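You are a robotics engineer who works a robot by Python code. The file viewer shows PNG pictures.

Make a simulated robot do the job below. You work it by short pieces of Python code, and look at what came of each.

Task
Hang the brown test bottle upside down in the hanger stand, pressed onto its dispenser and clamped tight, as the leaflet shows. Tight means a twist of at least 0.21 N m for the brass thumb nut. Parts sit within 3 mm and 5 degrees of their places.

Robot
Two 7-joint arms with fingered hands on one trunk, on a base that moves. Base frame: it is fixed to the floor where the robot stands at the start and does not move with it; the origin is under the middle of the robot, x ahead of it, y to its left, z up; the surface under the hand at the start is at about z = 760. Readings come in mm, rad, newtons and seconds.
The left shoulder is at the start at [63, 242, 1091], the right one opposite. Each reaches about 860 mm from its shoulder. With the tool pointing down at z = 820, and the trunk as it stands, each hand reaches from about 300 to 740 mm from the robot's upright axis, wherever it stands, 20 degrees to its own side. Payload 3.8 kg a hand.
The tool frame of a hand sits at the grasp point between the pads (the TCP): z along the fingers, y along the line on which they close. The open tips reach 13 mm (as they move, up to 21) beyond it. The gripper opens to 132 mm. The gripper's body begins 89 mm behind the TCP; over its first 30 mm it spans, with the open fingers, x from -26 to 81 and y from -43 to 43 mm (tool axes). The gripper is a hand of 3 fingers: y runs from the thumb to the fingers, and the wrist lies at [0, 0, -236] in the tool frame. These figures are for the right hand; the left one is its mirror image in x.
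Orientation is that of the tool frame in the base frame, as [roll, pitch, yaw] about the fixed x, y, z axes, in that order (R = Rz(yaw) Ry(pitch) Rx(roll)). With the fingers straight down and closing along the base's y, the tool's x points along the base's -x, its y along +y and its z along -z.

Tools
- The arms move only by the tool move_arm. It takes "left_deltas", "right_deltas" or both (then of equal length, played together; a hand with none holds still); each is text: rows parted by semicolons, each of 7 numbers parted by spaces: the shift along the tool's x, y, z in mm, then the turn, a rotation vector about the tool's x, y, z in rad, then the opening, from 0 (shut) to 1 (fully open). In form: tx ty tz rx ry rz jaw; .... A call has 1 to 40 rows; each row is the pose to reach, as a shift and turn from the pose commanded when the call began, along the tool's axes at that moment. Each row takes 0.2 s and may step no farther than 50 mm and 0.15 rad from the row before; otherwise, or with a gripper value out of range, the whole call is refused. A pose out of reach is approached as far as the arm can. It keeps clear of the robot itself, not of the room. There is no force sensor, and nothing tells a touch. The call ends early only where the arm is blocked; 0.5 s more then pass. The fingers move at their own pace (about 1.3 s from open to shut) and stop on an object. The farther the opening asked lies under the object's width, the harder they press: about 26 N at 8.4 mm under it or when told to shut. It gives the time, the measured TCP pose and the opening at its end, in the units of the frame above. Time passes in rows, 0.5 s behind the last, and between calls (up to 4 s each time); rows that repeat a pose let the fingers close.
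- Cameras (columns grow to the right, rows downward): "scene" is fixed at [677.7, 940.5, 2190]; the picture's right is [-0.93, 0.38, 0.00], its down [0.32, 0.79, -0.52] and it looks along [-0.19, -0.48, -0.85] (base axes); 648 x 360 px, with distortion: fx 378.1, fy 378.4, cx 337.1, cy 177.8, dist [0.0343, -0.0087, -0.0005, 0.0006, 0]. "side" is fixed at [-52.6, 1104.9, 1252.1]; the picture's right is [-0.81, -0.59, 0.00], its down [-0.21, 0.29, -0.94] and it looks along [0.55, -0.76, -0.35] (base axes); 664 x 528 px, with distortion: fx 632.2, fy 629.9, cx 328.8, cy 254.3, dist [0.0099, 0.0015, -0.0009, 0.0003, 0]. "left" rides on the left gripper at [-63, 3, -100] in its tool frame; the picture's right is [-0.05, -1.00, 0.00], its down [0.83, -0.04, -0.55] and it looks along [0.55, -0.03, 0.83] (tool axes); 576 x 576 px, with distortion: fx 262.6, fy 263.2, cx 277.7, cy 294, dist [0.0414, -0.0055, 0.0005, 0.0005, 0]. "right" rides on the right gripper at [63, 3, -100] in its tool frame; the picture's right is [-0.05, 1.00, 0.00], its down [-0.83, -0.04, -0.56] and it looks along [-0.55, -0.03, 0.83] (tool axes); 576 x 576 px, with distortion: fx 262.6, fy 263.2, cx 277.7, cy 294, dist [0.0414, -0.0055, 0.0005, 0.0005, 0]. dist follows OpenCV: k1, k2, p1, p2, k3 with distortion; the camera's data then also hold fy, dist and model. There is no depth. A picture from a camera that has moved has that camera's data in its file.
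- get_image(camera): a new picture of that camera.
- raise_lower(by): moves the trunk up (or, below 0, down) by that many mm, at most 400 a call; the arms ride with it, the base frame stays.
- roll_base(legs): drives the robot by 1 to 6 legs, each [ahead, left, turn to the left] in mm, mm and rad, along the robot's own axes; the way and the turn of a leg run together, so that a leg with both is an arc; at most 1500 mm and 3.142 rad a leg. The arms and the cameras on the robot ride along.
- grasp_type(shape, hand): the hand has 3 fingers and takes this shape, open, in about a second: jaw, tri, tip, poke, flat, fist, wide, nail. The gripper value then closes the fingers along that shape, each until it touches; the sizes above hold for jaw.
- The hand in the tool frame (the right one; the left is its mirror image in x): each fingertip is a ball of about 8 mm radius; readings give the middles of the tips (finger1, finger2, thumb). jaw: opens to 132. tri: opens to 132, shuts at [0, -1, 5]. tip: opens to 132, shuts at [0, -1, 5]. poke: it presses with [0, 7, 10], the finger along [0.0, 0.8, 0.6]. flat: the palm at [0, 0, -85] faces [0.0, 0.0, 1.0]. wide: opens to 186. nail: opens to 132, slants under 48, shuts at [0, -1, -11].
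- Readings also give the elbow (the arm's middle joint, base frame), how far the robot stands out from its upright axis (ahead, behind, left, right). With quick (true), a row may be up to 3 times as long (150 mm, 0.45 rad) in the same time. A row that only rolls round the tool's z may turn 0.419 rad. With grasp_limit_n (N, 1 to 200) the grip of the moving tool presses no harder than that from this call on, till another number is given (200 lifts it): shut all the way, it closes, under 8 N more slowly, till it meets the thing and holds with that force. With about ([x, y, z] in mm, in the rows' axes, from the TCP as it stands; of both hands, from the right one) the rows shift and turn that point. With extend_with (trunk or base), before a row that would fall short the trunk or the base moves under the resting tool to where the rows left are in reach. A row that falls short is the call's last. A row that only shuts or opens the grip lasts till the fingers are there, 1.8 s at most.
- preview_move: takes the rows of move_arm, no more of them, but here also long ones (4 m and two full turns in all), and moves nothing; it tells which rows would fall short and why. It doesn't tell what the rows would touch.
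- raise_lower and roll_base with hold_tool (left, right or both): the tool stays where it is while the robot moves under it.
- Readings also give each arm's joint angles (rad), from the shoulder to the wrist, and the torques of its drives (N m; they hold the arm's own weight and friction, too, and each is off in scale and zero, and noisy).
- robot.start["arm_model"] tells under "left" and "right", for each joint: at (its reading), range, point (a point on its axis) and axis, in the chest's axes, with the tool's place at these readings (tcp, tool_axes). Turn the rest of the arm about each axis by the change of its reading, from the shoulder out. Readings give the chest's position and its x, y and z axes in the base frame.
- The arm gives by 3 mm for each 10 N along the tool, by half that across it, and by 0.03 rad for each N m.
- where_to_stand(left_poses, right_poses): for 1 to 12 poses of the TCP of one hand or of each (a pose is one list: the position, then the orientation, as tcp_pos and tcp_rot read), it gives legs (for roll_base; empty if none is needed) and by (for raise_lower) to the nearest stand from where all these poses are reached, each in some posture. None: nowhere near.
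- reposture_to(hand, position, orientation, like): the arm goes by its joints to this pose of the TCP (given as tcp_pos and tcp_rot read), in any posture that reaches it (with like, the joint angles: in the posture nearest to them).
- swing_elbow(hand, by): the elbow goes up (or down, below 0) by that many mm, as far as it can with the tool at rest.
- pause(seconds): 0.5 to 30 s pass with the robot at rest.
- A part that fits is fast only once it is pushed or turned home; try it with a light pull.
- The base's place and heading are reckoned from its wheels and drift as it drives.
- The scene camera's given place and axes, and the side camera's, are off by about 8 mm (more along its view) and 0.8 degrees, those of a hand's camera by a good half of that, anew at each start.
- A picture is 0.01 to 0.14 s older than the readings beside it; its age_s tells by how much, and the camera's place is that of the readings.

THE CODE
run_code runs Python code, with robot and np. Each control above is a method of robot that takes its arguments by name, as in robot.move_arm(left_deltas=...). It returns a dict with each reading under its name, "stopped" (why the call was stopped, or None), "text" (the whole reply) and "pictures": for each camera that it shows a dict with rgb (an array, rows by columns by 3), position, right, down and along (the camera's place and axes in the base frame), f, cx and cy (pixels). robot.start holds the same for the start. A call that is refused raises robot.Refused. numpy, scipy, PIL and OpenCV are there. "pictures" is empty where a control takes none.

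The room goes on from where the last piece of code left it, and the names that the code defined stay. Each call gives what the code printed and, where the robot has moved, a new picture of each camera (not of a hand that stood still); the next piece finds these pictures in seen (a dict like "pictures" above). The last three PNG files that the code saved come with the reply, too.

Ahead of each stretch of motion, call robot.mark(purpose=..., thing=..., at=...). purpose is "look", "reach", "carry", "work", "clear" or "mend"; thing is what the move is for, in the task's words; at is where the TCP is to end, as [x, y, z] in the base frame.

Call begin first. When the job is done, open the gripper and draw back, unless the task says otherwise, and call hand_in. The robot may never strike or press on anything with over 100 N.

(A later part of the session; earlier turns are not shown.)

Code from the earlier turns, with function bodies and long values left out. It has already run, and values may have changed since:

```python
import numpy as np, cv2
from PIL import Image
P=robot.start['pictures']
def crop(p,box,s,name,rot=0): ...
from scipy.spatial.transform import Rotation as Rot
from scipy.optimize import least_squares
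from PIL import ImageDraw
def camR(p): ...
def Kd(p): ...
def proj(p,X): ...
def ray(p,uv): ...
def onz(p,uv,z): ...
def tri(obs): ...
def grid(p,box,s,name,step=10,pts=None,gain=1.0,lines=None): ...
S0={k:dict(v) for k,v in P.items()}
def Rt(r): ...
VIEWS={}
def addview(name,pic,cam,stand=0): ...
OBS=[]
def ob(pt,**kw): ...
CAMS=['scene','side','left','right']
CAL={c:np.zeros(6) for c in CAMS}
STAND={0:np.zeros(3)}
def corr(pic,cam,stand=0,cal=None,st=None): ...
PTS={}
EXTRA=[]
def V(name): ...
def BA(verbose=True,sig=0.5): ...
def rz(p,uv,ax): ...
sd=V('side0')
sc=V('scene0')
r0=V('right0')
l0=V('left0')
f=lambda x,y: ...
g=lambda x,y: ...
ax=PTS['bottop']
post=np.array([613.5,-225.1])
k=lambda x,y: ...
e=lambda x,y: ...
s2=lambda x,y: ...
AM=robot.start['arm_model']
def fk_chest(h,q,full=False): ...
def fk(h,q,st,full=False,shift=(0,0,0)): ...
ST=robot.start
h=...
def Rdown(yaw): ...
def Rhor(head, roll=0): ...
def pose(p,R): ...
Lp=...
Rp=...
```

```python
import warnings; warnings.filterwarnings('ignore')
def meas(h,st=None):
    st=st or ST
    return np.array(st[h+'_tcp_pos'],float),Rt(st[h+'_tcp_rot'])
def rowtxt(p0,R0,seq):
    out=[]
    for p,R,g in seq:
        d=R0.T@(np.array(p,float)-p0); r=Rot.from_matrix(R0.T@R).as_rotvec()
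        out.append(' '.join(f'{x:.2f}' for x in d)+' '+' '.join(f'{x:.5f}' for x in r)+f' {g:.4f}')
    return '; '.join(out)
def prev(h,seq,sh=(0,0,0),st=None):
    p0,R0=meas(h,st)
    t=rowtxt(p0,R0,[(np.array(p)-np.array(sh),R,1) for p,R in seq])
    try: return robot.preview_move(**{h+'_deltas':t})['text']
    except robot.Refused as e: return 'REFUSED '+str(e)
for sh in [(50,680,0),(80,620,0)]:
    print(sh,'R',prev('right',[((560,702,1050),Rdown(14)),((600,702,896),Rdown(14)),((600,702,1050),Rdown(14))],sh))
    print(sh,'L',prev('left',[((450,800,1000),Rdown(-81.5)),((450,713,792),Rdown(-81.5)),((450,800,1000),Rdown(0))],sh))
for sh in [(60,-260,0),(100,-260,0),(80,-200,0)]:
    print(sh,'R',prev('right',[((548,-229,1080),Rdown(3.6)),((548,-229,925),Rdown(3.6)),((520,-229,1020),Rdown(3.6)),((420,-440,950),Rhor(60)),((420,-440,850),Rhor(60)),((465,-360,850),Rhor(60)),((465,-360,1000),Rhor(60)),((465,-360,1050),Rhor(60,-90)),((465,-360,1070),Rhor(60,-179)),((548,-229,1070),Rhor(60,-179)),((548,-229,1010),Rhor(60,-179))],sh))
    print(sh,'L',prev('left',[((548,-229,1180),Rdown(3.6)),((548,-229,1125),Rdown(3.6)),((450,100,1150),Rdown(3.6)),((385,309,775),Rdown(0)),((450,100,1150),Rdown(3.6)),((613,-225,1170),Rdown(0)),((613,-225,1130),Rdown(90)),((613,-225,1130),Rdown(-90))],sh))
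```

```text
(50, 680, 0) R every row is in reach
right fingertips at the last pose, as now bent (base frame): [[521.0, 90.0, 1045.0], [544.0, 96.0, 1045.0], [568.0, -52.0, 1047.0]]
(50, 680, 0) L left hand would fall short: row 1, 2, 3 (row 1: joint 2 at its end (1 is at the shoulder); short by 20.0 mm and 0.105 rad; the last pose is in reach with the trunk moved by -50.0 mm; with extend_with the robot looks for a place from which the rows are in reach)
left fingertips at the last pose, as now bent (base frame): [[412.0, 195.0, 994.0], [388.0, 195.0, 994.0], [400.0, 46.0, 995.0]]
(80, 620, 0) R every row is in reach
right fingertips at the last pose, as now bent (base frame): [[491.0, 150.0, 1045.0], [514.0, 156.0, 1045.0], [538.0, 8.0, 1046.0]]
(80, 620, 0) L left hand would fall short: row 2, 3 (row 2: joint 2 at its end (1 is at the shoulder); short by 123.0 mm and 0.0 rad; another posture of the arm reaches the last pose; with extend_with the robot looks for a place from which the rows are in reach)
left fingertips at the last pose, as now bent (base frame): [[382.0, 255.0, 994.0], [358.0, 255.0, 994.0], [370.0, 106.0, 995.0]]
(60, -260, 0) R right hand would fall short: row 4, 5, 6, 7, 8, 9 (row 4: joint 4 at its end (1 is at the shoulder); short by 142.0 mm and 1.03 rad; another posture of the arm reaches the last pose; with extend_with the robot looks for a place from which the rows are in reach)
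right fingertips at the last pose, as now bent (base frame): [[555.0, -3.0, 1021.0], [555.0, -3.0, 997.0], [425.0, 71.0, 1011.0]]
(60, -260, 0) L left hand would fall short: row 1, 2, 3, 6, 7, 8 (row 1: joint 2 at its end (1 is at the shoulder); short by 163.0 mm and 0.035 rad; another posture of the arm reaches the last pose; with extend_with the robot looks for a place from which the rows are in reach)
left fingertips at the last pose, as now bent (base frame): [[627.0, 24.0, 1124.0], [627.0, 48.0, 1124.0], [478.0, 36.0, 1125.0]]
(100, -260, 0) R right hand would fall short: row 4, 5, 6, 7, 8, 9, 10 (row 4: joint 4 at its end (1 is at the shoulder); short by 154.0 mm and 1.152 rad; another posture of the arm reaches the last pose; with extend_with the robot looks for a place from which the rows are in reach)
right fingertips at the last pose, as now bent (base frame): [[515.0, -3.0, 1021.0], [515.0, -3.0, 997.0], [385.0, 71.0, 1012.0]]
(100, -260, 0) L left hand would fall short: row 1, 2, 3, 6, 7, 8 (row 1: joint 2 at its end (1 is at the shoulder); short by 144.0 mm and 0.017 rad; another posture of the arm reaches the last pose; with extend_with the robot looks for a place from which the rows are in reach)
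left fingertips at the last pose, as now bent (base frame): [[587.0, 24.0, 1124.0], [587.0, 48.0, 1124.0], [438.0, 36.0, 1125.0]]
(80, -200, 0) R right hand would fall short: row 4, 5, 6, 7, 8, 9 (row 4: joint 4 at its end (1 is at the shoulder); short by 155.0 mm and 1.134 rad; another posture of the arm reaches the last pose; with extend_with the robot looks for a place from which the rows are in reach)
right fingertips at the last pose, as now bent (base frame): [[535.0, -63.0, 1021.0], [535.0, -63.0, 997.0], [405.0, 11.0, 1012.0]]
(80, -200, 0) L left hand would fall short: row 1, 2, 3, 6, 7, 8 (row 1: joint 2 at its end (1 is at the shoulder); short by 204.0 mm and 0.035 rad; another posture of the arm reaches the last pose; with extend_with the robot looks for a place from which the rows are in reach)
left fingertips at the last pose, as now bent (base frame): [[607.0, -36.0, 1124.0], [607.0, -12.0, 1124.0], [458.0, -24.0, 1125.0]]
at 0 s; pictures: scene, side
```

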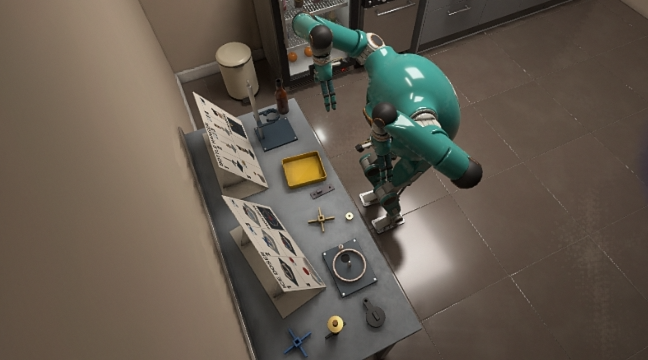

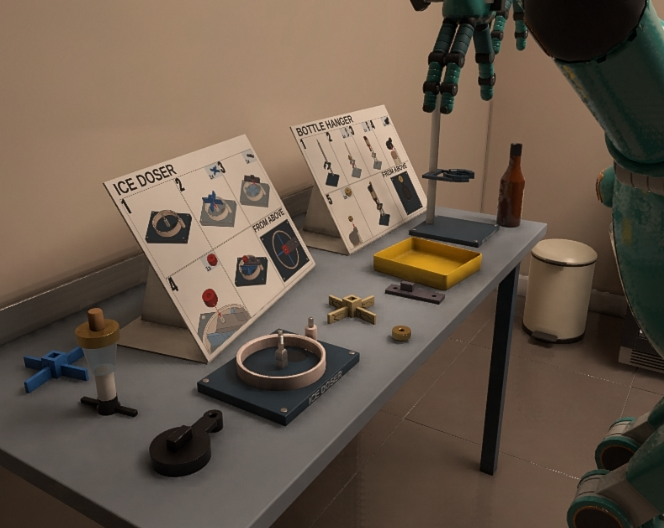

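```python
LIM=np.array(AM['left']['range'])
_pre={h:(np.array([np.array(a)/np.linalg.norm(a) for a in AM[h]['axis']]),np.array(AM[h]['point']),np.array(AM[h]['at']),np.array(AM[h]['tcp']),Rot.from_matrix(np.array(AM[h]['tool_axes']).T).as_matrix()) for h in AM}
def rod(a,t):
    K=np.array([[0,-a[2],a[1]],[a[2],0,-a[0]],[-a[1],a[0],0]]); return np.eye(3)+np.sin(t)*K+(1-np.cos(t))*K@K
def fk_chest(h,q,full=False):
    A,Pp,at,tcp,TA=_pre[h]; R=np.eye(3); t=np.zeros(3); pts=np.zeros((7,3));axs=np.zeros((7,3))
    for i in range(7):
        pts[i]=R@Pp[i]+t; axs[i]=R@A[i]; Ri=rod(A[i],q[i]-at[i]); t=R@(Pp[i]-Ri@Pp[i])+t; R=R@Ri
    return (R@tcp+t,R@TA,pts,axs) if full else (R@tcp+t,R@TA)
def ik(h,p,R,q0,st,sh=(0,0,0),it=80,cen=0.15):
    q=np.array(q0,float); mid=LIM.mean(1); half=(LIM[:,1]-LIM[:,0])/2
    for k in range(it):
        T,Q,pt,ax=fk(h,q,st,True,sh)
        e=np.r_[(np.array(p)-T)/300,cv2.Rodrigues(R@Q.T)[0].ravel()]
        J=np.vstack([np.cross(ax,T-pt).T/300,ax.T])
        Ji=J.T@np.linalg.inv(J@J.T+1e-3*np.eye(6))
        u=(q-mid)/half
        dq=Ji@e+(np.eye(7)-np.linalg.pinv(J)@J)@(-cen*u**5/half)*(k<it-10)
        n=np.abs(dq).max()
        if n>.4: dq*=.4/n
        q=np.clip(q+dq,LIM[:,0],LIM[:,1])
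    T,Q,pt,ax=fk(h,q,st,True,sh)
    err=np.linalg.norm(T-p)+300*np.linalg.norm(cv2.Rodrigues(R@Q.T)[0])
    return q,err,np.minimum(q-LIM[:,0],LIM[:,1]-q).min(),pt[3]
rng=np.random.default_rng(0)
def sols(h,p,R,sh,n=25,st=None):
    out=[]
    for i in range(n):
        q,e,m,el=ik(h,p,R,rng.uniform(LIM[:,0],LIM[:,1]),st or ST,sh)
        if e<1 and all(np.abs(q-o[0]).max()>.6 for o in out): out.append((q,m,el))
    for q,m,el in sorted(out,key=lambda o:-o[1]): print('   ',q,'m %.2f'%m,'elbow',el.round(0))
sA=(50,680,0); sB=(60,-260,0)
for nm,h,p,R,sh in [('disp pick','right',(600,702,896),Rdown(14),sA),('fork high','right',(548,-229,1080),Rdown(3.6),sB),('fork','right',(548,-229,925),Rdown(3.6),sB),('bot pick','right',(465,-360,850),Rhor(60),sB),('bot place','right',(548,-229,1020),Rhor(60,180),sB),
  ('clamp pick','left',(450,713,792),Rdown(-81.5),sA),('clamp place','left',(548,-229,1150),Rdown(3.6),sB),('nut pick','left',(385,309,775),Rdown(0),sB),('nut place','left',(613,-225,1140),Rdown(0),sB),('nut place R','right',(613,-225,1140),Rdown(0),sB)]:
    print(nm); sols(h,np.array(p,float),R,sh)
```

```text
disp pick
    [ 2.25  0.54 -1.76  1.26  1.99 -1.3  -0.73] m 0.70 elbow [ 441.  457. 1199.]
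    [ 2.38  0.5  -1.98  1.26 -0.94  1.18  2.34] m 0.59 elbow [ 430.  476. 1230.]
    [ 2.02  0.54 -1.36  1.26 -1.48  1.55  2.48] m 0.46 elbow [ 452.  442. 1136.]
    [ 1.88  0.49 -1.1   1.25  1.45 -1.72 -0.66] m 0.29 elbow [ 453.  445. 1092.]
fork high
    [ 2.45  0.64 -1.47  1.32  2.07 -1.67 -0.42] m 0.34 elbow [ 422. -497. 1274.]
    [ 2.45  0.64 -1.47  1.32 -1.07  1.67  2.73] m 0.28 elbow [ 421. -497. 1274.]
fork
    [ 2.06  0.6  -1.33  1.52  1.71 -1.58 -0.26] m 0.43 elbow [ 460. -515. 1156.]
    [ 2.22  0.63 -1.56  1.53 -1.27  1.41  2.84] m 0.16 elbow [ 451. -509. 1202.]
bot pick
    [ 0.14  0.2   0.13  2.17 -1.54  1.04  0.39] m 0.34 elbow [  56. -570.  780.]
    [ 0.18  0.83 -0.28  2.18 -0.99  0.39  0.09] m 0.34 elbow [ 100. -733.  864.]
    [ 0.29  1.06 -0.5   2.18 -0.15  0.23 -0.67] m 0.33 elbow [ 142. -773.  914.]
    [ 0.53  1.28 -0.86  2.2   0.91  0.35 -1.64] m 0.32 elbow [ 198. -794.  971.]
    [ 1.27  1.39 -1.78  2.21  1.37  0.77 -2.  ] m 0.31 elbow [ 296. -777. 1054.]
    [ 0.91  1.39 -1.33  2.21 -1.9  -0.58  1.23] m 0.30 elbow [ 252. -792. 1020.]
    [ 0.12  0.35  0.04  2.17  1.67 -0.89 -2.77] m 0.23 elbow [  57. -612.  792.]
bot place
    [ 0.74  0.22 -0.13  2.26  0.94 -1.    1.26] m 0.26 elbow [ 258. -539.  799.]
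    [ 0.75  0.26 -0.15  2.26 -2.2   0.97 -1.86] m 0.25 elbow [ 261. -548.  801.]
    [ 0.92  0.79 -0.52  2.27 -2.44  0.51 -1.25] m 0.24 elbow [ 313. -679.  895.]
    [ 1.03  0.93 -0.67  2.27  0.45 -0.41  2.25] m 0.24 elbow [ 330. -704.  940.]
    [ 1.66  1.21 -1.46  2.29  2.45  0.5   0.55] m 0.22 elbow [ 376. -717. 1100.]
clamp pick
    [ 1.75  0.76 -1.39  1.99 -1.73  1.45 -1.37] m 0.52 elbow [ 437. 1009. 1070.]
    [ 1.76  0.76 -1.4   1.99  1.41 -1.44  1.77] m 0.52 elbow [ 437. 1009. 1071.]
    [ 2.47  0.57 -2.24  1.98 -1.26  0.66 -1.43] m 0.33 elbow [ 420.  903. 1257.]
clamp place
    [ 2.58  0.79 -1.53  1.3   2.17 -1.77  2.73] m 0.24 elbow [ 394.   16. 1312.]
    [ 2.57  0.79 -1.51  1.3  -0.98  1.78 -0.41] m 0.23 elbow [ 395.   17. 1310.]
    [ 2.9  -0.39  2.11  1.3   1.22  1.96 -1.8 ] m 0.01 elbow [ 280. -282. 1265.]
    [ 2.89 -0.39  2.09  1.3  -1.91 -1.97  1.33] m 0.01 elbow [ 281. -282. 1263.]
nut pick
    [ 1.48  2.04 -1.75  1.84  1.82 -0.88  1.59] m 0.53 elbow [ 151.  286. 1196.]
    [ 0.46  2.08 -0.84  1.82  2.02 -0.74  1.52] m 0.49 elbow [ 175.  273. 1222.]
    [ 0.41  2.09 -0.8   1.81 -1.11  0.73 -1.62] m 0.48 elbow [ 178.  271. 1224.]
    [ 1.74  0.39  1.97  1.83 -1.32 -1.54 -0.32] m 0.47 elbow [ 451.   18. 1029.]
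    [-0.12  1.31  0.47  1.79  1.35 -1.55  1.63] m 0.46 elbow [  86.  298. 1024.]
    [1.83 0.44 2.06 1.83 1.75 1.42 2.8 ] m 0.20 elbow [ 456.   23. 1060.]
nut place
    [ 2.52  0.66 -1.57  0.98  2.11 -1.81  2.45] m 0.20 elbow [ 411.  -21. 1292.]
    [ 2.51  0.66 -1.55  0.98 -1.05  1.81 -0.69] m 0.19 elbow [ 412.  -21. 1291.]
    [ 2.76 -0.21  2.14  0.97  1.23  1.9  -1.72] m 0.10 elbow [ 334. -238. 1270.]
    [ 2.73 -0.23  2.07  0.97 -1.86 -1.93  1.41] m 0.07 elbow [ 337. -240. 1263.]
nut place R
    [ 2.51  0.41 -1.49  0.69 -1.11  1.87  2.44] m 0.14 elbow [ 411. -422. 1277.]
    [ 2.47  0.41 -1.34  0.69  1.91 -1.92 -0.68] m 0.09 elbow [ 417. -422. 1266.]
    [ 2.69 -0.21  2.05  0.69  1.4   1.97  1.69] m 0.04 elbow [ 346. -286. 1256.]
    [ 2.66 -0.23  1.95  0.69 -1.66 -2.   -1.46] m 0.00 elbow [ 349. -285. 1249.]
at 0 s; pictures: none, as the robot has not moved
```

```python
for q in [(135,397),(180,412),(228,434),(150,480),(100,380),(0,300),(0,200),(0,140)]: print(q,onz(l0,q,0))
for q in [(647,359),(540,359),(430,359)]: print(q,onz(sc,q,0))
print(proj(sc,[(-52,1105,0),(50,680,0),(50,1200,0)]))
grid(P['left'],(0,130,330,520),3,'a.png',20,gain=1.8)
for sh in [(60,640,0),(50,680,0)]:
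    print(sh)
    print(ik('right',np.array([600,702,896.]),Rdown(14),[2.25,.54,-1.76,1.26,1.99,-1.3,-.73],ST,sh))
    print(ik('left',np.array([450,713,792.]),Rdown(-81.5),[1.75,.76,-1.39,1.99,-1.73,1.45,-1.37],ST,sh))
```

```text
(135, 397) [-1454.01  1322.65     0.  ]
(180, 412) [-1639.51  1016.34     0.  ]
(228, 434) [-1950.4    651.11     0.  ]
(150, 480) [-2826.5   1495.86     0.  ]
(100, 380) [-1262.45  1518.02     0.  ]
(0, 300) [-580.89 1838.59    0.  ]
(0, 200) [ -22.24 1552.04    0.  ]
(0, 140) [ 215.51 1426.83    0.  ]
(647, 359) [-892.19 1279.21    0.  ]
(540, 359) [-384.2  1087.52    0.  ]
(430, 359) [146.41 885.33   0.  ]
[[486.75 388.93]
 [427.2  313.62]
 [479.86 418.97]]
(60, 640, 0)
(array([ 2.14,  0.45, -1.52,  1.18,  1.81, -1.45, -0.65]), np.float64(0.0), np.float64(0.5603202120604747), array([ 457.46,  440.63, 1162.14]))
(array([ 1.85,  0.9 , -1.54,  2.11, -1.7 ,  1.31, -1.36]), np.float64(1.1368683772161603e-13), np.float64(0.4074147697268211), array([ 437.49, 1001.14, 1107.72]))
(50, 680, 0)
(array([ 2.12,  0.55, -1.54,  1.26,  1.81, -1.44, -0.68]), np.float64(1.1368683772161603e-13), np.float64(0.5704941140877575), array([ 448.89,  445.87, 1165.2 ]))
(array([ 1.89,  0.77, -1.55,  1.99, -1.66,  1.31, -1.35]), np.float64(3.2155493553843715e-13), np.float64(0.5195851788058978), array([ 441.45, 1001.23, 1107.91]))
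at 0 s; pictures: a.png
```

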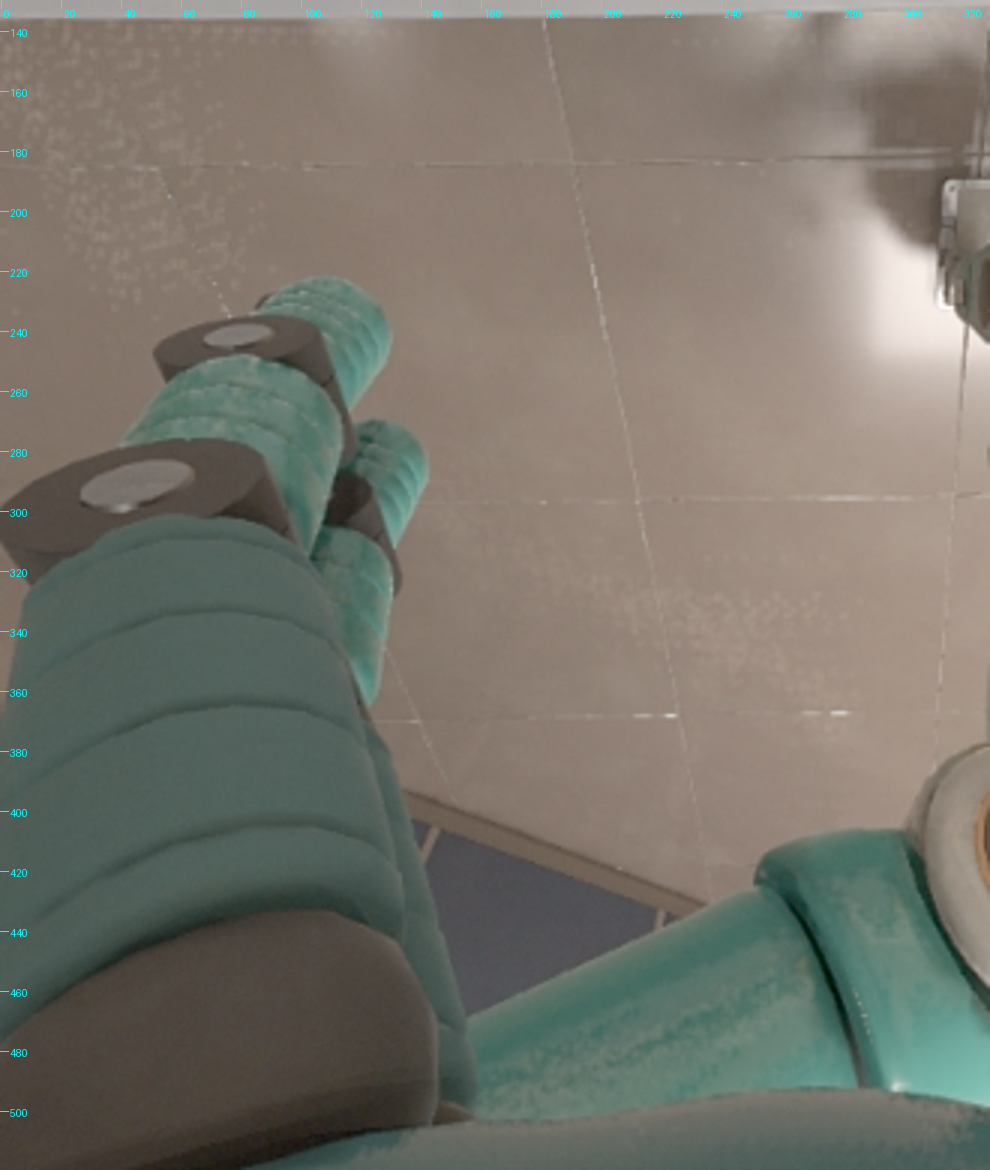

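```python
def show(r,keys=('t','stopped','left_tcp_pos','left_tcp_rot','left_grip_width','left_joint angles','left_elbow','right_tcp_pos','right_tcp_rot','right_grip_width','right_joint angles','right_elbow','robot x, y, heading','chest position')):
    for k in keys:
        if k in r: print(k,r[k])
robot.mark(purpose='reach',thing='dispenser',at=[600,702,896])
r=robot.roll_base(legs=[[52,660,0]])
ST=r; print(r['text'])
```

```text
t: 6.2
left_tcp_pos: [341.7, 1006.4, 1147.0]
left_tcp_rot: [-3.138, 0.0, -3.131]
left_grip_width: 131.8
left_shape: jaw
left_fingertips: [[-12.3, 74.6, 4.7], [12.3, 74.3, 5.0], [0.5, -74.1, 4.1]]
left_joint angles: [0.555, 2.07, 0.625, 2.004, -0.77, 1.943, -0.691]
left_joint torques: [4.85, 12.52, 6.41, -4.9, 0.01, -0.13, -0.12]
left_elbow: [151.3, 1199.4, 1256.3]
right_tcp_pos: [418.3, 691.8, 1199.4]
right_tcp_rot: [-3.141, 0.0, -3.134]
right_grip_width: 131.8
right_shape: jaw
right_fingertips: [[12.0, 73.9, 5.5], [-11.6, 74.9, 5.3], [-0.3, -75.4, 3.7]]
right_joint angles: [2.473, 0.702, -1.005, 1.504, 2.129, -2.011, 0.009]
right_joint torques: [10.86, 3.61, 5.22, -3.48, 0.15, -0.02, -0.11]
right_elbow: [397.0, 427.5, 1295.5]
trunk travel left (down, up): [-400.0, 82.0]
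robot x, y, heading: [51.7, 680.1, 0.008]
stands out: [436.0, 280.0, 593.0, 325.0]
chest position: [81.1, 682.2, 1099.8]
chest axes: [[0.9149, 0.008, -0.4037], [-0.009, 1.0, -0.0006], [0.4037, 0.0042, 0.9149]]
at 6 s; pictures: scene, right, left, side
```

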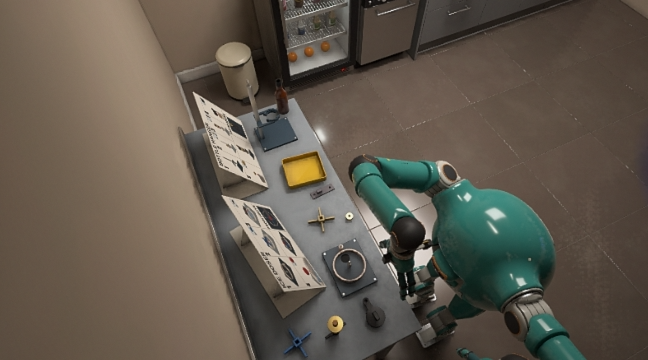

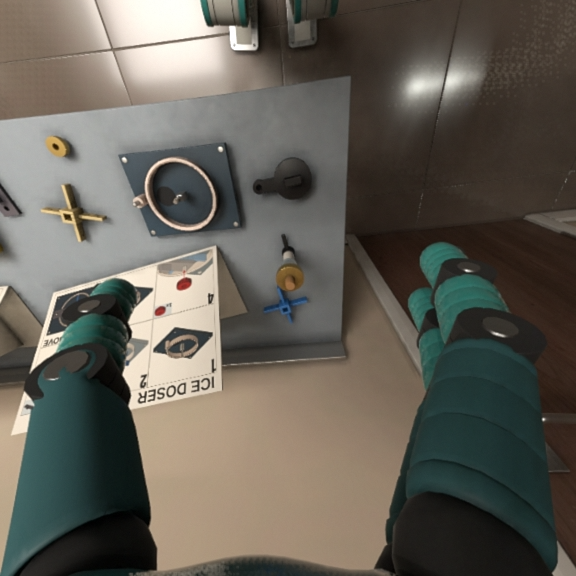

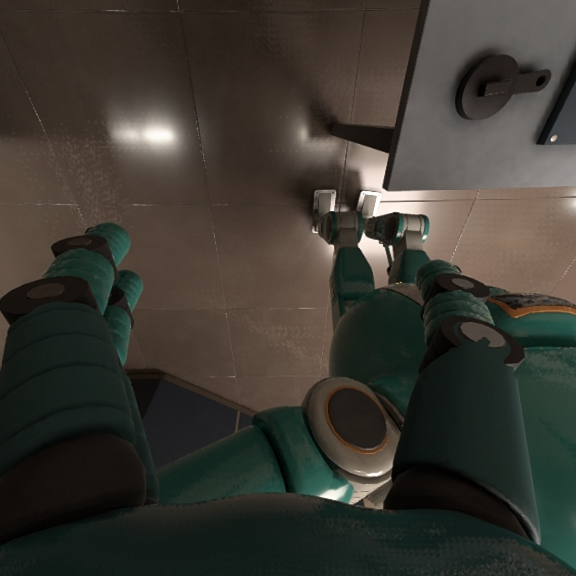

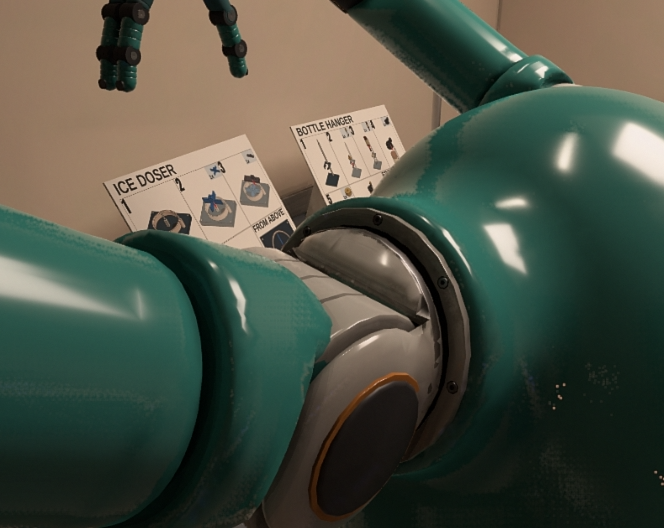

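```python
STAND[1]=np.zeros(3)
addview('right1',dict(seen['right']),'right',1); addview('left1',dict(seen['left']),'left',1)
def blob(rgb,uv,r,sign=1,it=3):
    g=cv2.GaussianBlur(rgb.astype(np.float32).mean(2),(0,0),0.6)*sign
    u,v=uv
    yy,xx=np.mgrid[:g.shape[0],:g.shape[1]]
    for i in range(it):
        m=(xx-u)**2+(yy-v)**2<=r*r
        vals=g[m]; th=(np.percentile(vals,35)+vals.max())/2
        w=np.clip((g[m]-th)/(vals.max()-th+1e-6)*2+.5,0,1)
        u=(w*xx[m]).sum()/w.sum(); v=(w*yy[m]).sum()/w.sum()
    return np.array([u,v])
def sheet(items,name,half=14,s=10,gain=1.4,cols=4):
    W=2*half*s; n=len(items); out=Image.new('RGB',(W*min(cols,n),W*((n+cols-1)//cols)))
    for i,(lab,rgb,uv) in enumerate(items):
        u0,v0=int(round(uv[0]))-half,int(round(uv[1]))-half
        g=(255*(rgb/255.)**(1/gain)).astype(np.uint8)
        im=Image.fromarray(g).crop((u0,v0,u0+2*half,v0+2*half)).resize((W,W),Image.BICUBIC); d=ImageDraw.Draw(im)
        x,y=(uv[0]-u0+.5)*s,(uv[1]-v0+.5)*s
        d.line([x-5,y,x+5,y],fill=(0,255,0)); d.line([x,y-5,x,y+5],fill=(0,255,0))
        d.text((3,3),f'{lab} {uv[0]:.1f},{uv[1]:.1f}',fill=(0,255,255)); d.rectangle([0,0,W-1,W-1],outline=(255,255,255))
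        out.paste(im,(W*(i%cols),W*(i//cols)))
    out.save(name)
it=[]
R1=seen['right']['rgb'];L1=seen['left']['rgb']
c={}
for n,uv,rr,sg in [('I1',(124,159),5,1),('I2',(220,149),5,1),('I3',(235,224),5,1),('I4',(153,232),5,1),('nut',(57,146),3.5,-1),('cross',(66,216),3,-1),('clamphole',(257,187),4,-1),('blue',(284,309),3,-1)]:
    c[n]=blob(R1,uv,rr,sg); it.append((n,R1,c[n])); print(n,c[n],proj(V('right1'),PTS[n])[0])
cl={}
for n,uv,rr,sg in [('I2',(553,138),6,1),('clamphole',(541,79),6,-1)]:
    cl[n]=blob(L1,uv,rr,sg); it.append((n,L1,cl[n])); print(n,cl[n],proj(V('left1'),PTS[n])[0])
sheet(it,'a.png')
grid(seen['right'],(245,145,325,330),7,'b.png',gain=1.5)
grid(seen['left'],(440,40,576,150),9,'c.png',gain=1.8)
```

```text
I1 [123.83 159.12] [119.4  159.24]
I2 [220.05 148.55] [216.37 148.29]
I3 [235.35 223.48] [232.59 223.86]
I4 [149.12 234.94] [149.24 232.16]
nut [ 55.21 146.28] [ 49.9  145.92]
cross [ 66.92 216.15] [ 61.95 216.82]
clamphole [258.14 187.17] [255.54 187.24]
blue [284.73 309.12] [282.66 310.11]
I2 [553.08 138.23] [555.04 137.77]
clamphole [540.09  80.6 ] [542.69  80.19]
at 6 s; pictures: a.png, b.png, c.png
```

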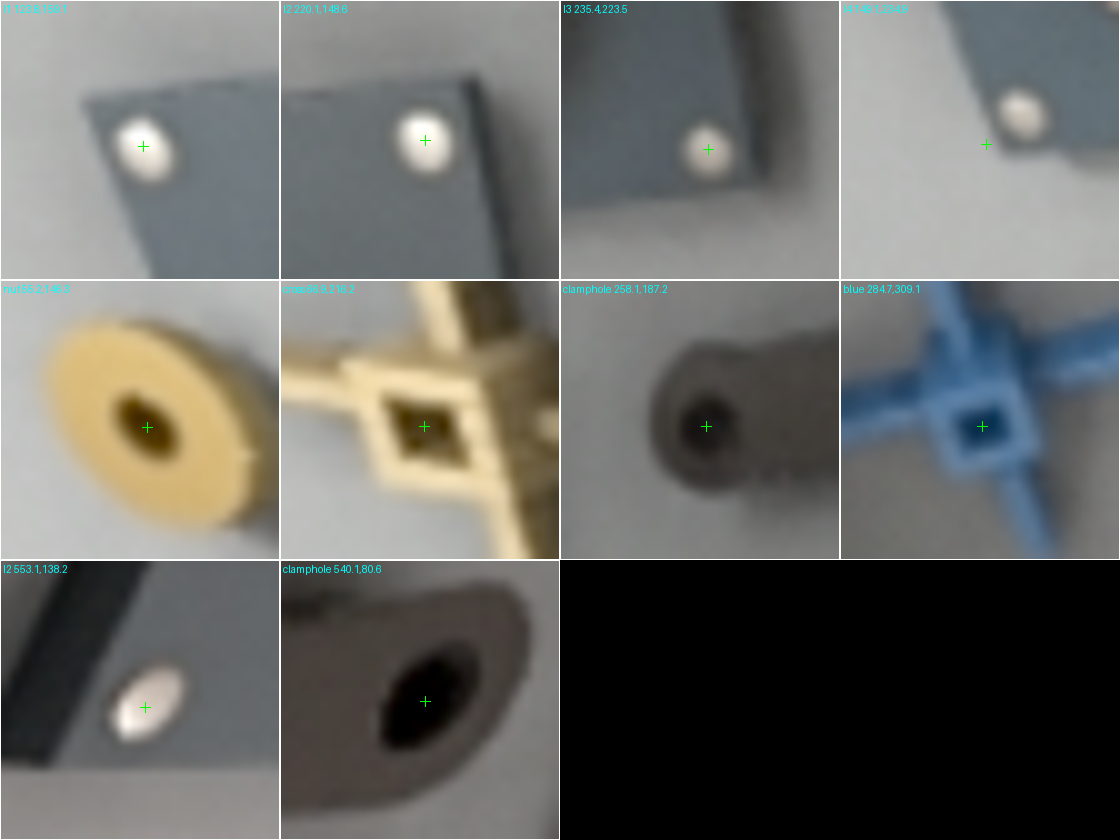

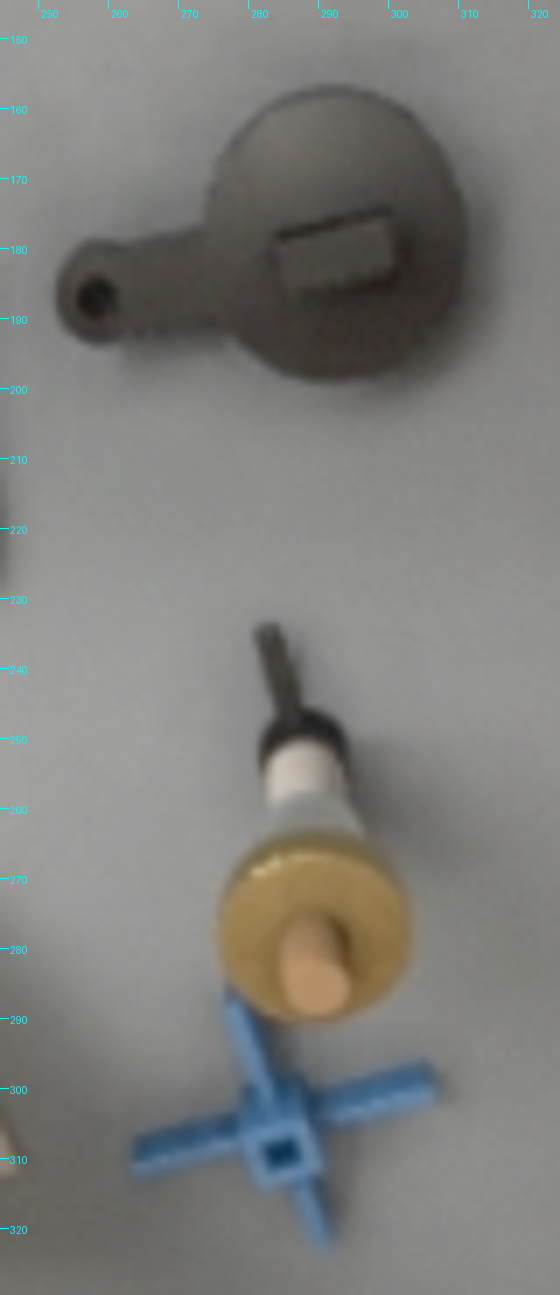

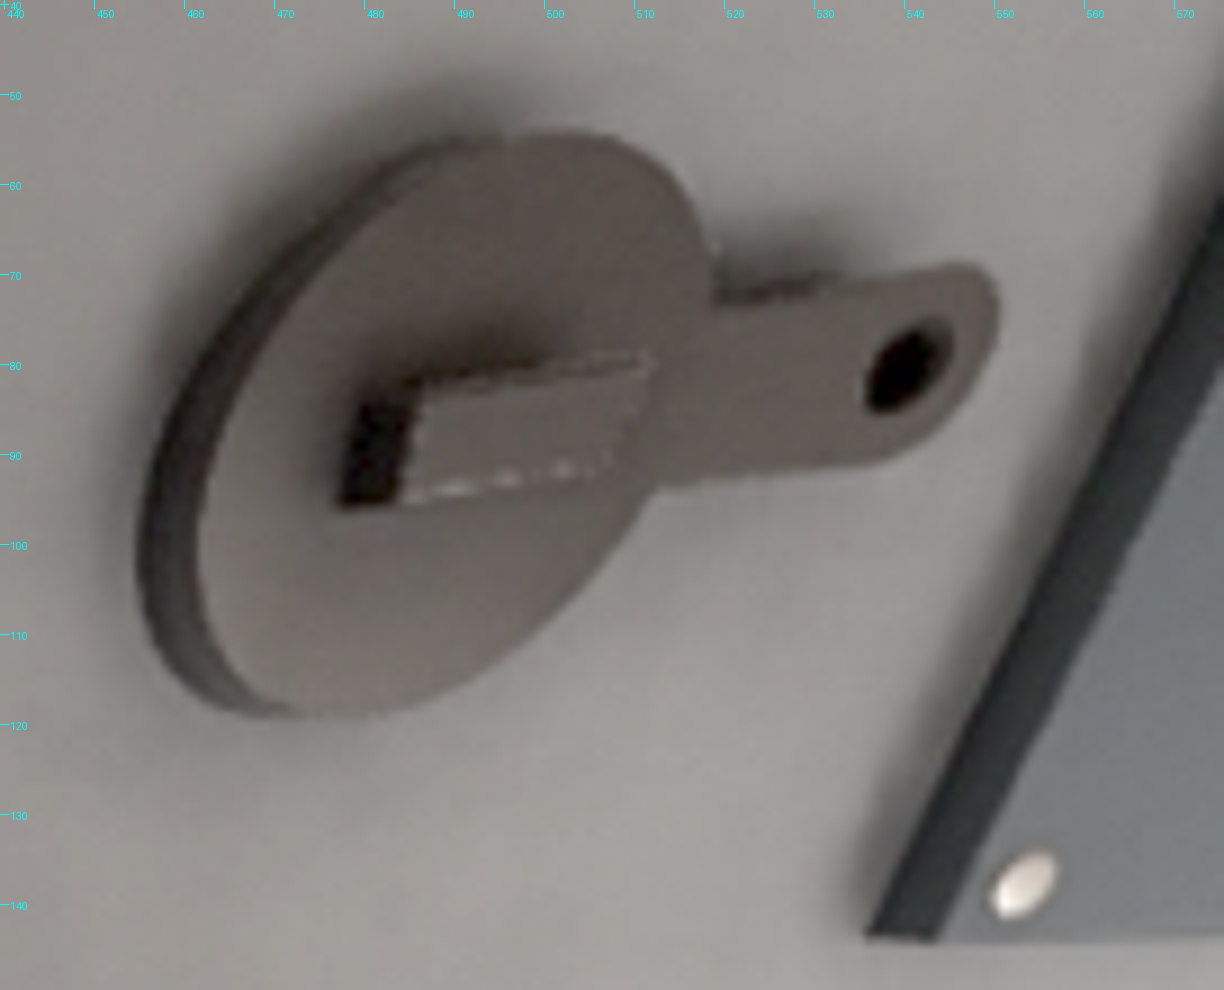

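```python
VN={}
def corr(pic,cam,stand=0,cal=None,st=None,vn=None):
    c=(cal or CAL)[cam]+(vn if vn is not None else 0); q=dict(pic); R=camR(pic)
    pos=np.array(pic['position'],float)+R.T@c[:3]
    Rn=(R.T@cv2.Rodrigues(np.array(c[3:]))[0]).T
    if cam in('left','right') and stand:
        s=(st or STAND)[stand]; Z=rod(np.array([0,0,1.]),s[2]); c0=SC[stand]
        pos=Z@(pos-c0)+c0+np.array([s[0],s[1],0]); Rn=Rn@Z.T
    q['position']=pos; q['right'],q['down'],q['along']=Rn
    return q
SC={0:np.zeros(3),1:np.array([52,680,0.])}
def V(name):
    v=VIEWS[name]; return corr(v['pic'],v['cam'],v['stand'],vn=VN.get(name))
def w2r(X,stand):
    s=STAND[stand]; Z=rod(np.array([0,0,1.]),s[2]); return Z.T@(np.array(X,float)-SC[stand]-np.array([s[0],s[1],0]))+SC[stand]
def r2w(X,stand):
    s=STAND[stand]; Z=rod(np.array([0,0,1.]),s[2]); return Z@(np.array(X,float)-SC[stand])+SC[stand]+np.array([s[0],s[1],0])
def pj(p,X):
    c=(np.atleast_2d(np.array(X,float))-p['position'])@camR(p).T; x=c[:,0]/c[:,2];y=c[:,1]/c[:,2]; k1,k2,p1,p2,k3=p['dist']; r2=x*x+y*y
    f=1+k1*r2+k2*r2*r2
    return np.c_[p['f']*(x*f+2*p1*x*y+p2*(r2+2*x*x))+p['cx'],p['fy']*(y*f+p1*(r2+2*y*y)+2*p2*x*y)+p['cy']]
proj=pj
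def BA(verbose=True,sig=0.35,only=None):
    names=sorted(set(o[0] for o in OBS)); sts=[s for s in STAND if s]
    hv=[v for v in VIEWS if VIEWS[v]['cam'] in('left','right') and any(o[1]==v for o in OBS)]
    for n in names:
        if n not in PTS:
            oo=[(V(v),uv) for p,v,uv in OBS if p==n]
            PTS[n]=tri(oo)[0] if len(oo)>1 else onz(oo[0][0],oo[0][1],770)
    x0=np.concatenate([CAL[c] for c in CAMS]+[STAND[s] for s in sts]+[VN.get(v,np.zeros(6)) for v in hv]+[PTS[n] for n in names])
    def un(x):
        cal={c:x[6*i:6*i+6] for i,c in enumerate(CAMS)}; o=24
        st={0:np.zeros(3)}; vn={}
        for s in sts: st[s]=x[o:o+3]; o+=3
        for v in hv: vn[v]=x[o:o+6]; o+=6
        pts={n:x[o+3*i:o+3*i+3] for i,n in enumerate(names)}
        return cal,st,vn,pts
    byv={}
    for p,v,uv in OBS: byv.setdefault(v,[]).append((p,uv))
    def res(x):
        cal,st,vn,pts=un(x); r=[]
        for v,l in byv.items():
            q=corr(VIEWS[v]['pic'],VIEWS[v]['cam'],VIEWS[v]['stand'],cal,st,vn.get(v))
            r.append(((pj(q,[pts[p] for p,_ in l])-np.array([u for _,u in l]))/sig).ravel())
        for c in CAMS:
            k=1 if c in('scene','side') else .55
            r.append(cal[c][:3]/(np.array([5,5,8])*k)); r.append(cal[c][3:]/(0.009*k))
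        for s in sts: r.append(st[s]/np.array([20,20,.03]))
        for v in hv: r.append(vn[v]/np.array([.6,.6,.6,.002,.002,.002]))
        for f in EXTRA: r.append(np.atleast_1d(f(pts,cal,st)))
        return np.concatenate(r)
    s=least_squares(res,x0,loss='soft_l1',f_scale=2,x_scale='jac',max_nfev=40)
    cal,st,vn,pts=un(s.x); CAL.update(cal); STAND.update(st); PTS.update(pts); VN.update(vn)
    cov=np.linalg.pinv(s.jac.T@s.jac,rcond=1e-15); sd=un(np.sqrt(np.abs(np.diag(cov))))
    if verbose:
        for c in CAMS: print(c,CAL[c][:3],np.degrees(CAL[c][3:]),'sd',sd[0][c][:3],np.degrees(sd[0][c][3:]))
        for k in sts: print('stand',k,STAND[k][:2],np.degrees(STAND[k][2]))
        for v in hv: print(' vn',v,VN[v][:3],np.degrees(VN[v][3:]))
        for n in names:
            if only is None or n in only: print(n,PTS[n],'sd',sd[3][n],' '.join(f"{v}:{np.linalg.norm(pj(V(v),PTS[n])[0]-uv):.1f}" for p,v,uv in OBS if p==n))
for n in c:
    if n!='I4': ob(n,right1=c[n])
ob('I4',right1=(152.7,232.0)); ob('spig',right1=(289.8,285.3))
ob('I2',left1=(553.4,137.8)); ob('clamphole',left1=(540.5,80.1))
ob('fin',left1=(497.3,86.7),right1=(292.5,180.9),side0=(179.1,433.3),scene0=(375.4,315.3))
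ob('tcL',right1=(350.5,76),left1=(383.5,189.5))
BA()
for n in('spig','fin','clamphole'): print(n,w2r(PTS[n],1))
print('bar end',onz(V('right1'),(282.6,234.3),768))
```

```text
scene [ 0.73  0.24 -3.45] [ 0.63 -0.61 -0.52] sd [4.36 4.29 6.16] [0.16 0.17 0.21]
side [-0.7   4.    3.68] [-0.19  0.07  0.12] sd [3.38 3.43 4.72] [0.16 0.17 0.17]
left [ 1.71  1.36 -1.67] [ 0.09 -0.3   0.24] sd [2.31 2.37 2.71] [0.25 0.17 0.19]
right [1.28 0.23 1.56] [ 0.29 -0.13 -0.29] sd [2.47 2.3  2.64] [0.2  0.16 0.17]
stand 1 [-0.93 -4.37] 0.06439249359207641
 vn right0 [ 0.1  -0.16  0.36] [ 0.05  0.02 -0.01]
 vn left0 [ 0.11  0.19 -0.14] [-0.02 -0.02  0.07]
 vn right1 [-0.04  0.17 -0.33] [-0.01 -0.05 -0.03]
 vn left1 [-0.03 -0.12  0.11] [ 0.03 -0.02 -0.03]
H1 [ 474.31 -300.39  769.86] sd [3.4  3.94 4.22] right0:0.3 side0:0.3 scene0:0.2
H2 [ 466.56 -168.7   769.84] sd [3.16 3.32 4.22] right0:0.0 side0:0.1 scene0:0.1
H3 [ 617.66 -158.7   769.88] sd [3.52 3.41 4.23] right0:0.0 side0:0.1 scene0:0.2
I1 [406.52 416.39 775.52] sd [2.63 2.39 3.6 ] right0:0.1 left0:0.2 side0:0.1 scene0:0.2 right1:0.2
I2 [395.01 587.68 775.52] sd [2.69 2.72 3.59] left0:0.1 side0:0.2 scene0:0.1 right1:0.1 left1:0.1
I3 [526.28 597.   775.48] sd [2.93 2.8  3.62] side0:0.2 scene0:0.2 right1:0.1
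I4 [537.99 425.49 775.56] sd [2.82 2.51 3.62] right0:0.1 scene0:0.2 right1:0.2
blue [735.45 690.96 789.26] sd [3.51 3.26 3.98] side0:0.1 scene0:0.1 right1:0.2
bottop [ 465.87 -363.73  956.89] sd [3.39 4.61 3.89] right0:0.2 side0:0.5 scene0:0.2
clamphole [459.13 649.19 777.15] sd [2.82 2.91 3.64] side0:0.2 scene0:0.2 right1:0.3 left1:0.1
cross [498.41 279.57 788.6 ] sd [2.72 2.37 3.67] right0:0.2 side0:0.2 scene0:0.1 right1:0.2
fin [448.82 711.61 790.84] sd [2.86 3.07 3.57] left1:0.3 right1:0.4 side0:0.3 scene0:0.2
nut [384.53 308.14 774.7 ] sd [2.61 2.29 3.62] right0:0.1 left0:0.2 side0:0.0 scene0:0.2 right1:0.2
ph1 [410.15 144.41 765.85] sd [2.72 2.4  3.77] right0:0.2 left0:0.2 side0:0.1 scene0:0.3
spig [598.67 701.64 902.02] sd [2.96 3.12 3.34] side0:0.1 scene0:0.4 right1:0.1
tc [ 391.43 -428.45  756.21] sd [3.56 4.9  4.66] right0:0.1 side0:0.1 scene0:0.3
tcL [307.1  807.24 746.72] sd [3.03 3.35 4.2 ] right1:0.2 left1:0.2
spig [599.63 705.4  902.02]
fin [449.79 715.53 790.84]
clamphole [460.03 653.1  777.15]
bar end [555.41 691.48 768.  ]
at 6 s; pictures: none, as the robot has not moved
```

```python
OBS[:]=[o for o in OBS if o[0]!='tcL']; PTS.pop('tcL')
from scipy.interpolate import PchipInterpolator
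CMD={}; GR={'left':1.0,'right':1.0}
def sync(h): CMD[h]=meas(h)
sync('left'); sync('right')
def path(h,wps,v=40,w=0.12,n=None,ease=True):
    """wps: list of (p,R,g); smooth path from the commanded pose through them"""
    P_=[CMD[h][0]]+[np.array(a[0],float) for a in wps]; Rs=[CMD[h][1]]+[a[1] for a in wps]; G=[GR[h]]+[a[2] for a in wps]
    rv=[Rot.from_matrix(Rs[i].T@Rs[i+1]).as_rotvec() for i in range(len(wps))]
    L=np.r_[0,np.cumsum([max(np.linalg.norm(P_[i+1]-P_[i])/v,np.linalg.norm(rv[i])/w,1e-3) for i in range(len(wps))])]
    if len(wps)>1: f=PchipInterpolator(L,np.array(P_))
    else: f=lambda s:P_[0]+(P_[1]-P_[0])*s/L[1]
    def at(s):
        i=min(max(np.searchsorted(L,s)-1,0),len(wps)-1); a=(s-L[i])/(L[i+1]-L[i])
        return np.array(f(s)),Rs[i]@Rot.from_rotvec(rv[i]*a).as_matrix(),G[i]+(G[i+1]-G[i])*a
    N=n or int(np.ceil(L[-1]))+(2 if ease and L[-1]>1.5 else 0)
    while True:
        wts=np.ones(N)
        if ease and N>=4: wts[0]=.45; wts[-1]=.3; wts[-2]=.7
        seq=[at(s) for s in np.cumsum(wts)/wts.sum()*L[-1]]
        pp=[(P_[0],Rs[0],0)]+seq
        if all(np.linalg.norm(pp[i+1][0]-pp[i][0])<49 and Rot.from_matrix(pp[i][1].T@pp[i+1][1]).magnitude()<(.148 if w<=.15 else .41) for i in range(N)): return seq
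        N+=1
def pv(h,seq):
    t=robot.preview_move(**{h+'_deltas':rowtxt(*CMD[h],seq)})['text']; return t.split('\n')[0]
LOG=[]
def run(left=None,right=None,quiet=False,**kw):
    global ST
    a={}; sq={'left':left,'right':right}
    n=max(len(s) for s in sq.values() if s)
    for h,s in sq.items():
        if s: s=s+[s[-1]]*(n-len(s)); a[h+'_deltas']=rowtxt(*CMD[h],s)
    r=robot.move_arm(**a,**kw); ST=r; LOG.append(r)
    for h,s in sq.items():
        if s:
            CMD[h]=(np.array(s[-1][0],float),s[-1][1]); GR[h]=s[-1][2]
            p,R=meas(h)
            if not quiet: print(h,'t',r['t'],'pos',p,'err',p-CMD[h][0],'rot err(deg,base)',np.degrees(Rot.from_matrix(R@CMD[h][1].T).as_rotvec()),'grip',r[h+'_grip_width'],'\n  q',r[h+'_joint angles'],'tau',r[h+'_joint torques'],'elbow',r[h+'_elbow'],'tips',r[h+'_fingertips'],'chest',r['chest position'])
    if r['stopped']: print('STOPPED',r['stopped'])
    return r
seq=path('right',[((599.6,705.4,960),Rdown(15),0.42)])
print(len(seq),pv('right',seq))
robot.mark(purpose='reach',thing='dispenser',at=[600,705,896])
r=run(right=seq); print(r['text'])
```

```text
10 every row is in reach
right t 8.8 pos [600.7 705.6 959.6] err [ 1.1  0.2 -0.4] rot err(deg,base) [-0.16  0.02 -0.24] grip 52.2 
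  q [2.168, 0.565, -1.426, 1.206, 1.813, -1.58, -0.716] tau [15.11, 4.79, 6.16, -2.03, 0.1, 0.03, -0.05] elbow [442.0, 450.4, 1186.3] tips [[11.5, 34.1, 4.7], [-12.5, 34.1, 5.2], [-0.5, -32.2, 3.2]] chest [78.4, 680.4, 1102.7]
t: 8.8
left_tcp_pos: [341.3, 1004.6, 1147.4]
left_tcp_rot: [-3.14, 0.0, -3.131]
left_grip_width: 131.8
left_shape: jaw
left_fingertips: [[-12.3, 74.6, 4.7], [12.3, 74.3, 5.0], [0.5, -74.1, 4.1]]
left_joint angles: [0.55, 2.068, 0.618, 2.009, -0.773, 1.936, -0.693]
left_joint torques: [5.27, 12.78, 6.58, -5.08, 0.02, -0.12, -0.12]
left_elbow: [149.8, 1196.0, 1260.2]
right_tcp_pos: [600.7, 705.6, 959.6]
right_tcp_rot: [-3.139, -0.001, -2.884]
right_grip_width: 52.2
right_shape: jaw
right_fingertips: [[11.5, 34.1, 4.7], [-12.5, 34.1, 5.2], [-0.5, -32.2, 3.2]]
right_joint angles: [2.168, 0.565, -1.426, 1.206, 1.813, -1.58, -0.716]
right_joint torques: [15.11, 4.79, 6.16, -2.03, 0.1, 0.03, -0.05]
right_elbow: [442.0, 450.4, 1186.3]
right joints allow a turn about the tool's z of: [3.84, -2.269]
trunk travel left (down, up): [-400.0, 82.0]
robot x, y, heading: [51.7, 679.9, 0.008]
stands out: [603.0, 280.0, 593.0, 311.0]
chest position: [78.4, 680.4, 1102.7]
chest axes: [[0.9168, 0.0083, -0.3992], [-0.009, 1.0, 0.0], [0.3992, 0.0036, 0.9168]]
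at 9 s; pictures: scene, right, side
```

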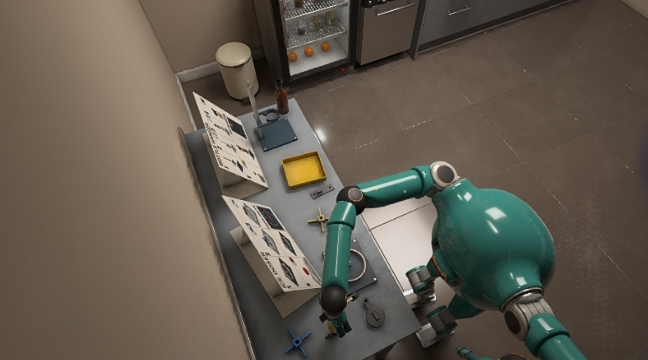

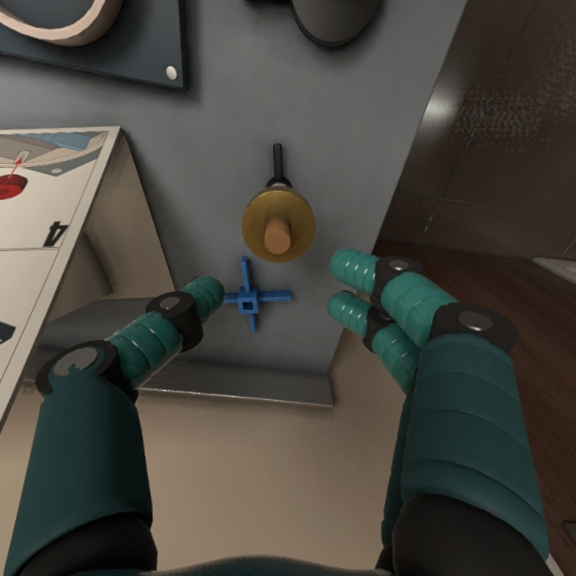

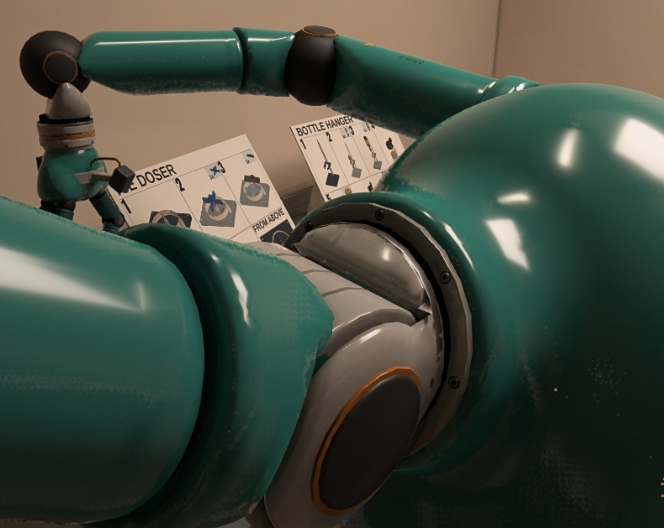

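```python
addview('right2',dict(seen['right']),'right',1); R2=seen['right']['rgb']
def circ(cn,r,n=48,R=np.eye(3)):
    t=np.linspace(0,2*np.pi,n+1); return np.array(cn)+(np.c_[r*np.cos(t),r*np.sin(t),0*t])@R.T
def toolcam(h):
    # corrected camera in the tool frame
    p=dict(S0[h]); p0,R0=meas(h,robot.start); q=corr(p,h)
    q['position']=R0.T@(q['position']-p0)
    for k in('right','down','along'): q[k]=R0.T@q[k]
    return q
def ball(cam,cn,r):
    v=np.array(cn)-cam['position']; d=np.linalg.norm(v); v/=d; a=np.cross(v,[0,1,0.1]); a/=np.linalg.norm(a); b=np.cross(v,a)
    return pj(cam,circ(np.array(cn)-v*r*r/d,r*np.sqrt(1-r*r/d/d),R=np.array([a,b,v]).T))
tc=toolcam('right'); print(tc['position'],camR(tc))
v=V('right2'); s=PTS['spig']
lines=[pj(v,circ(s,8.5)),pj(v,circ(s-[0,0,23],25.5))]+[ball(tc,t,8) for t in ST['right_fingertips']]
grid(seen['right'],(175,130,385,345),6,'a.png',gain=1.4,lines=lines)
grid(seen['right'],(230,135,330,275),9,'b.png',gain=1.4)
print(blob(R2,(171,72),9,1),pj(v,PTS['I3']),blob(R2,(247,305),4,-1),pj(v,PTS['blue']),pj(v,s))
```

```text
[ 62.89   5.22 -99.85] [[-0.05  1.    0.01]
 [-0.83 -0.04 -0.55]
 [-0.55 -0.03  0.83]]
[171.07  71.74] [[170.16  70.84]] [246.49 303.98] [[246.63 304.74]] [[276.03 239.45]]
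at 9 s; pictures: a.png, b.png
```

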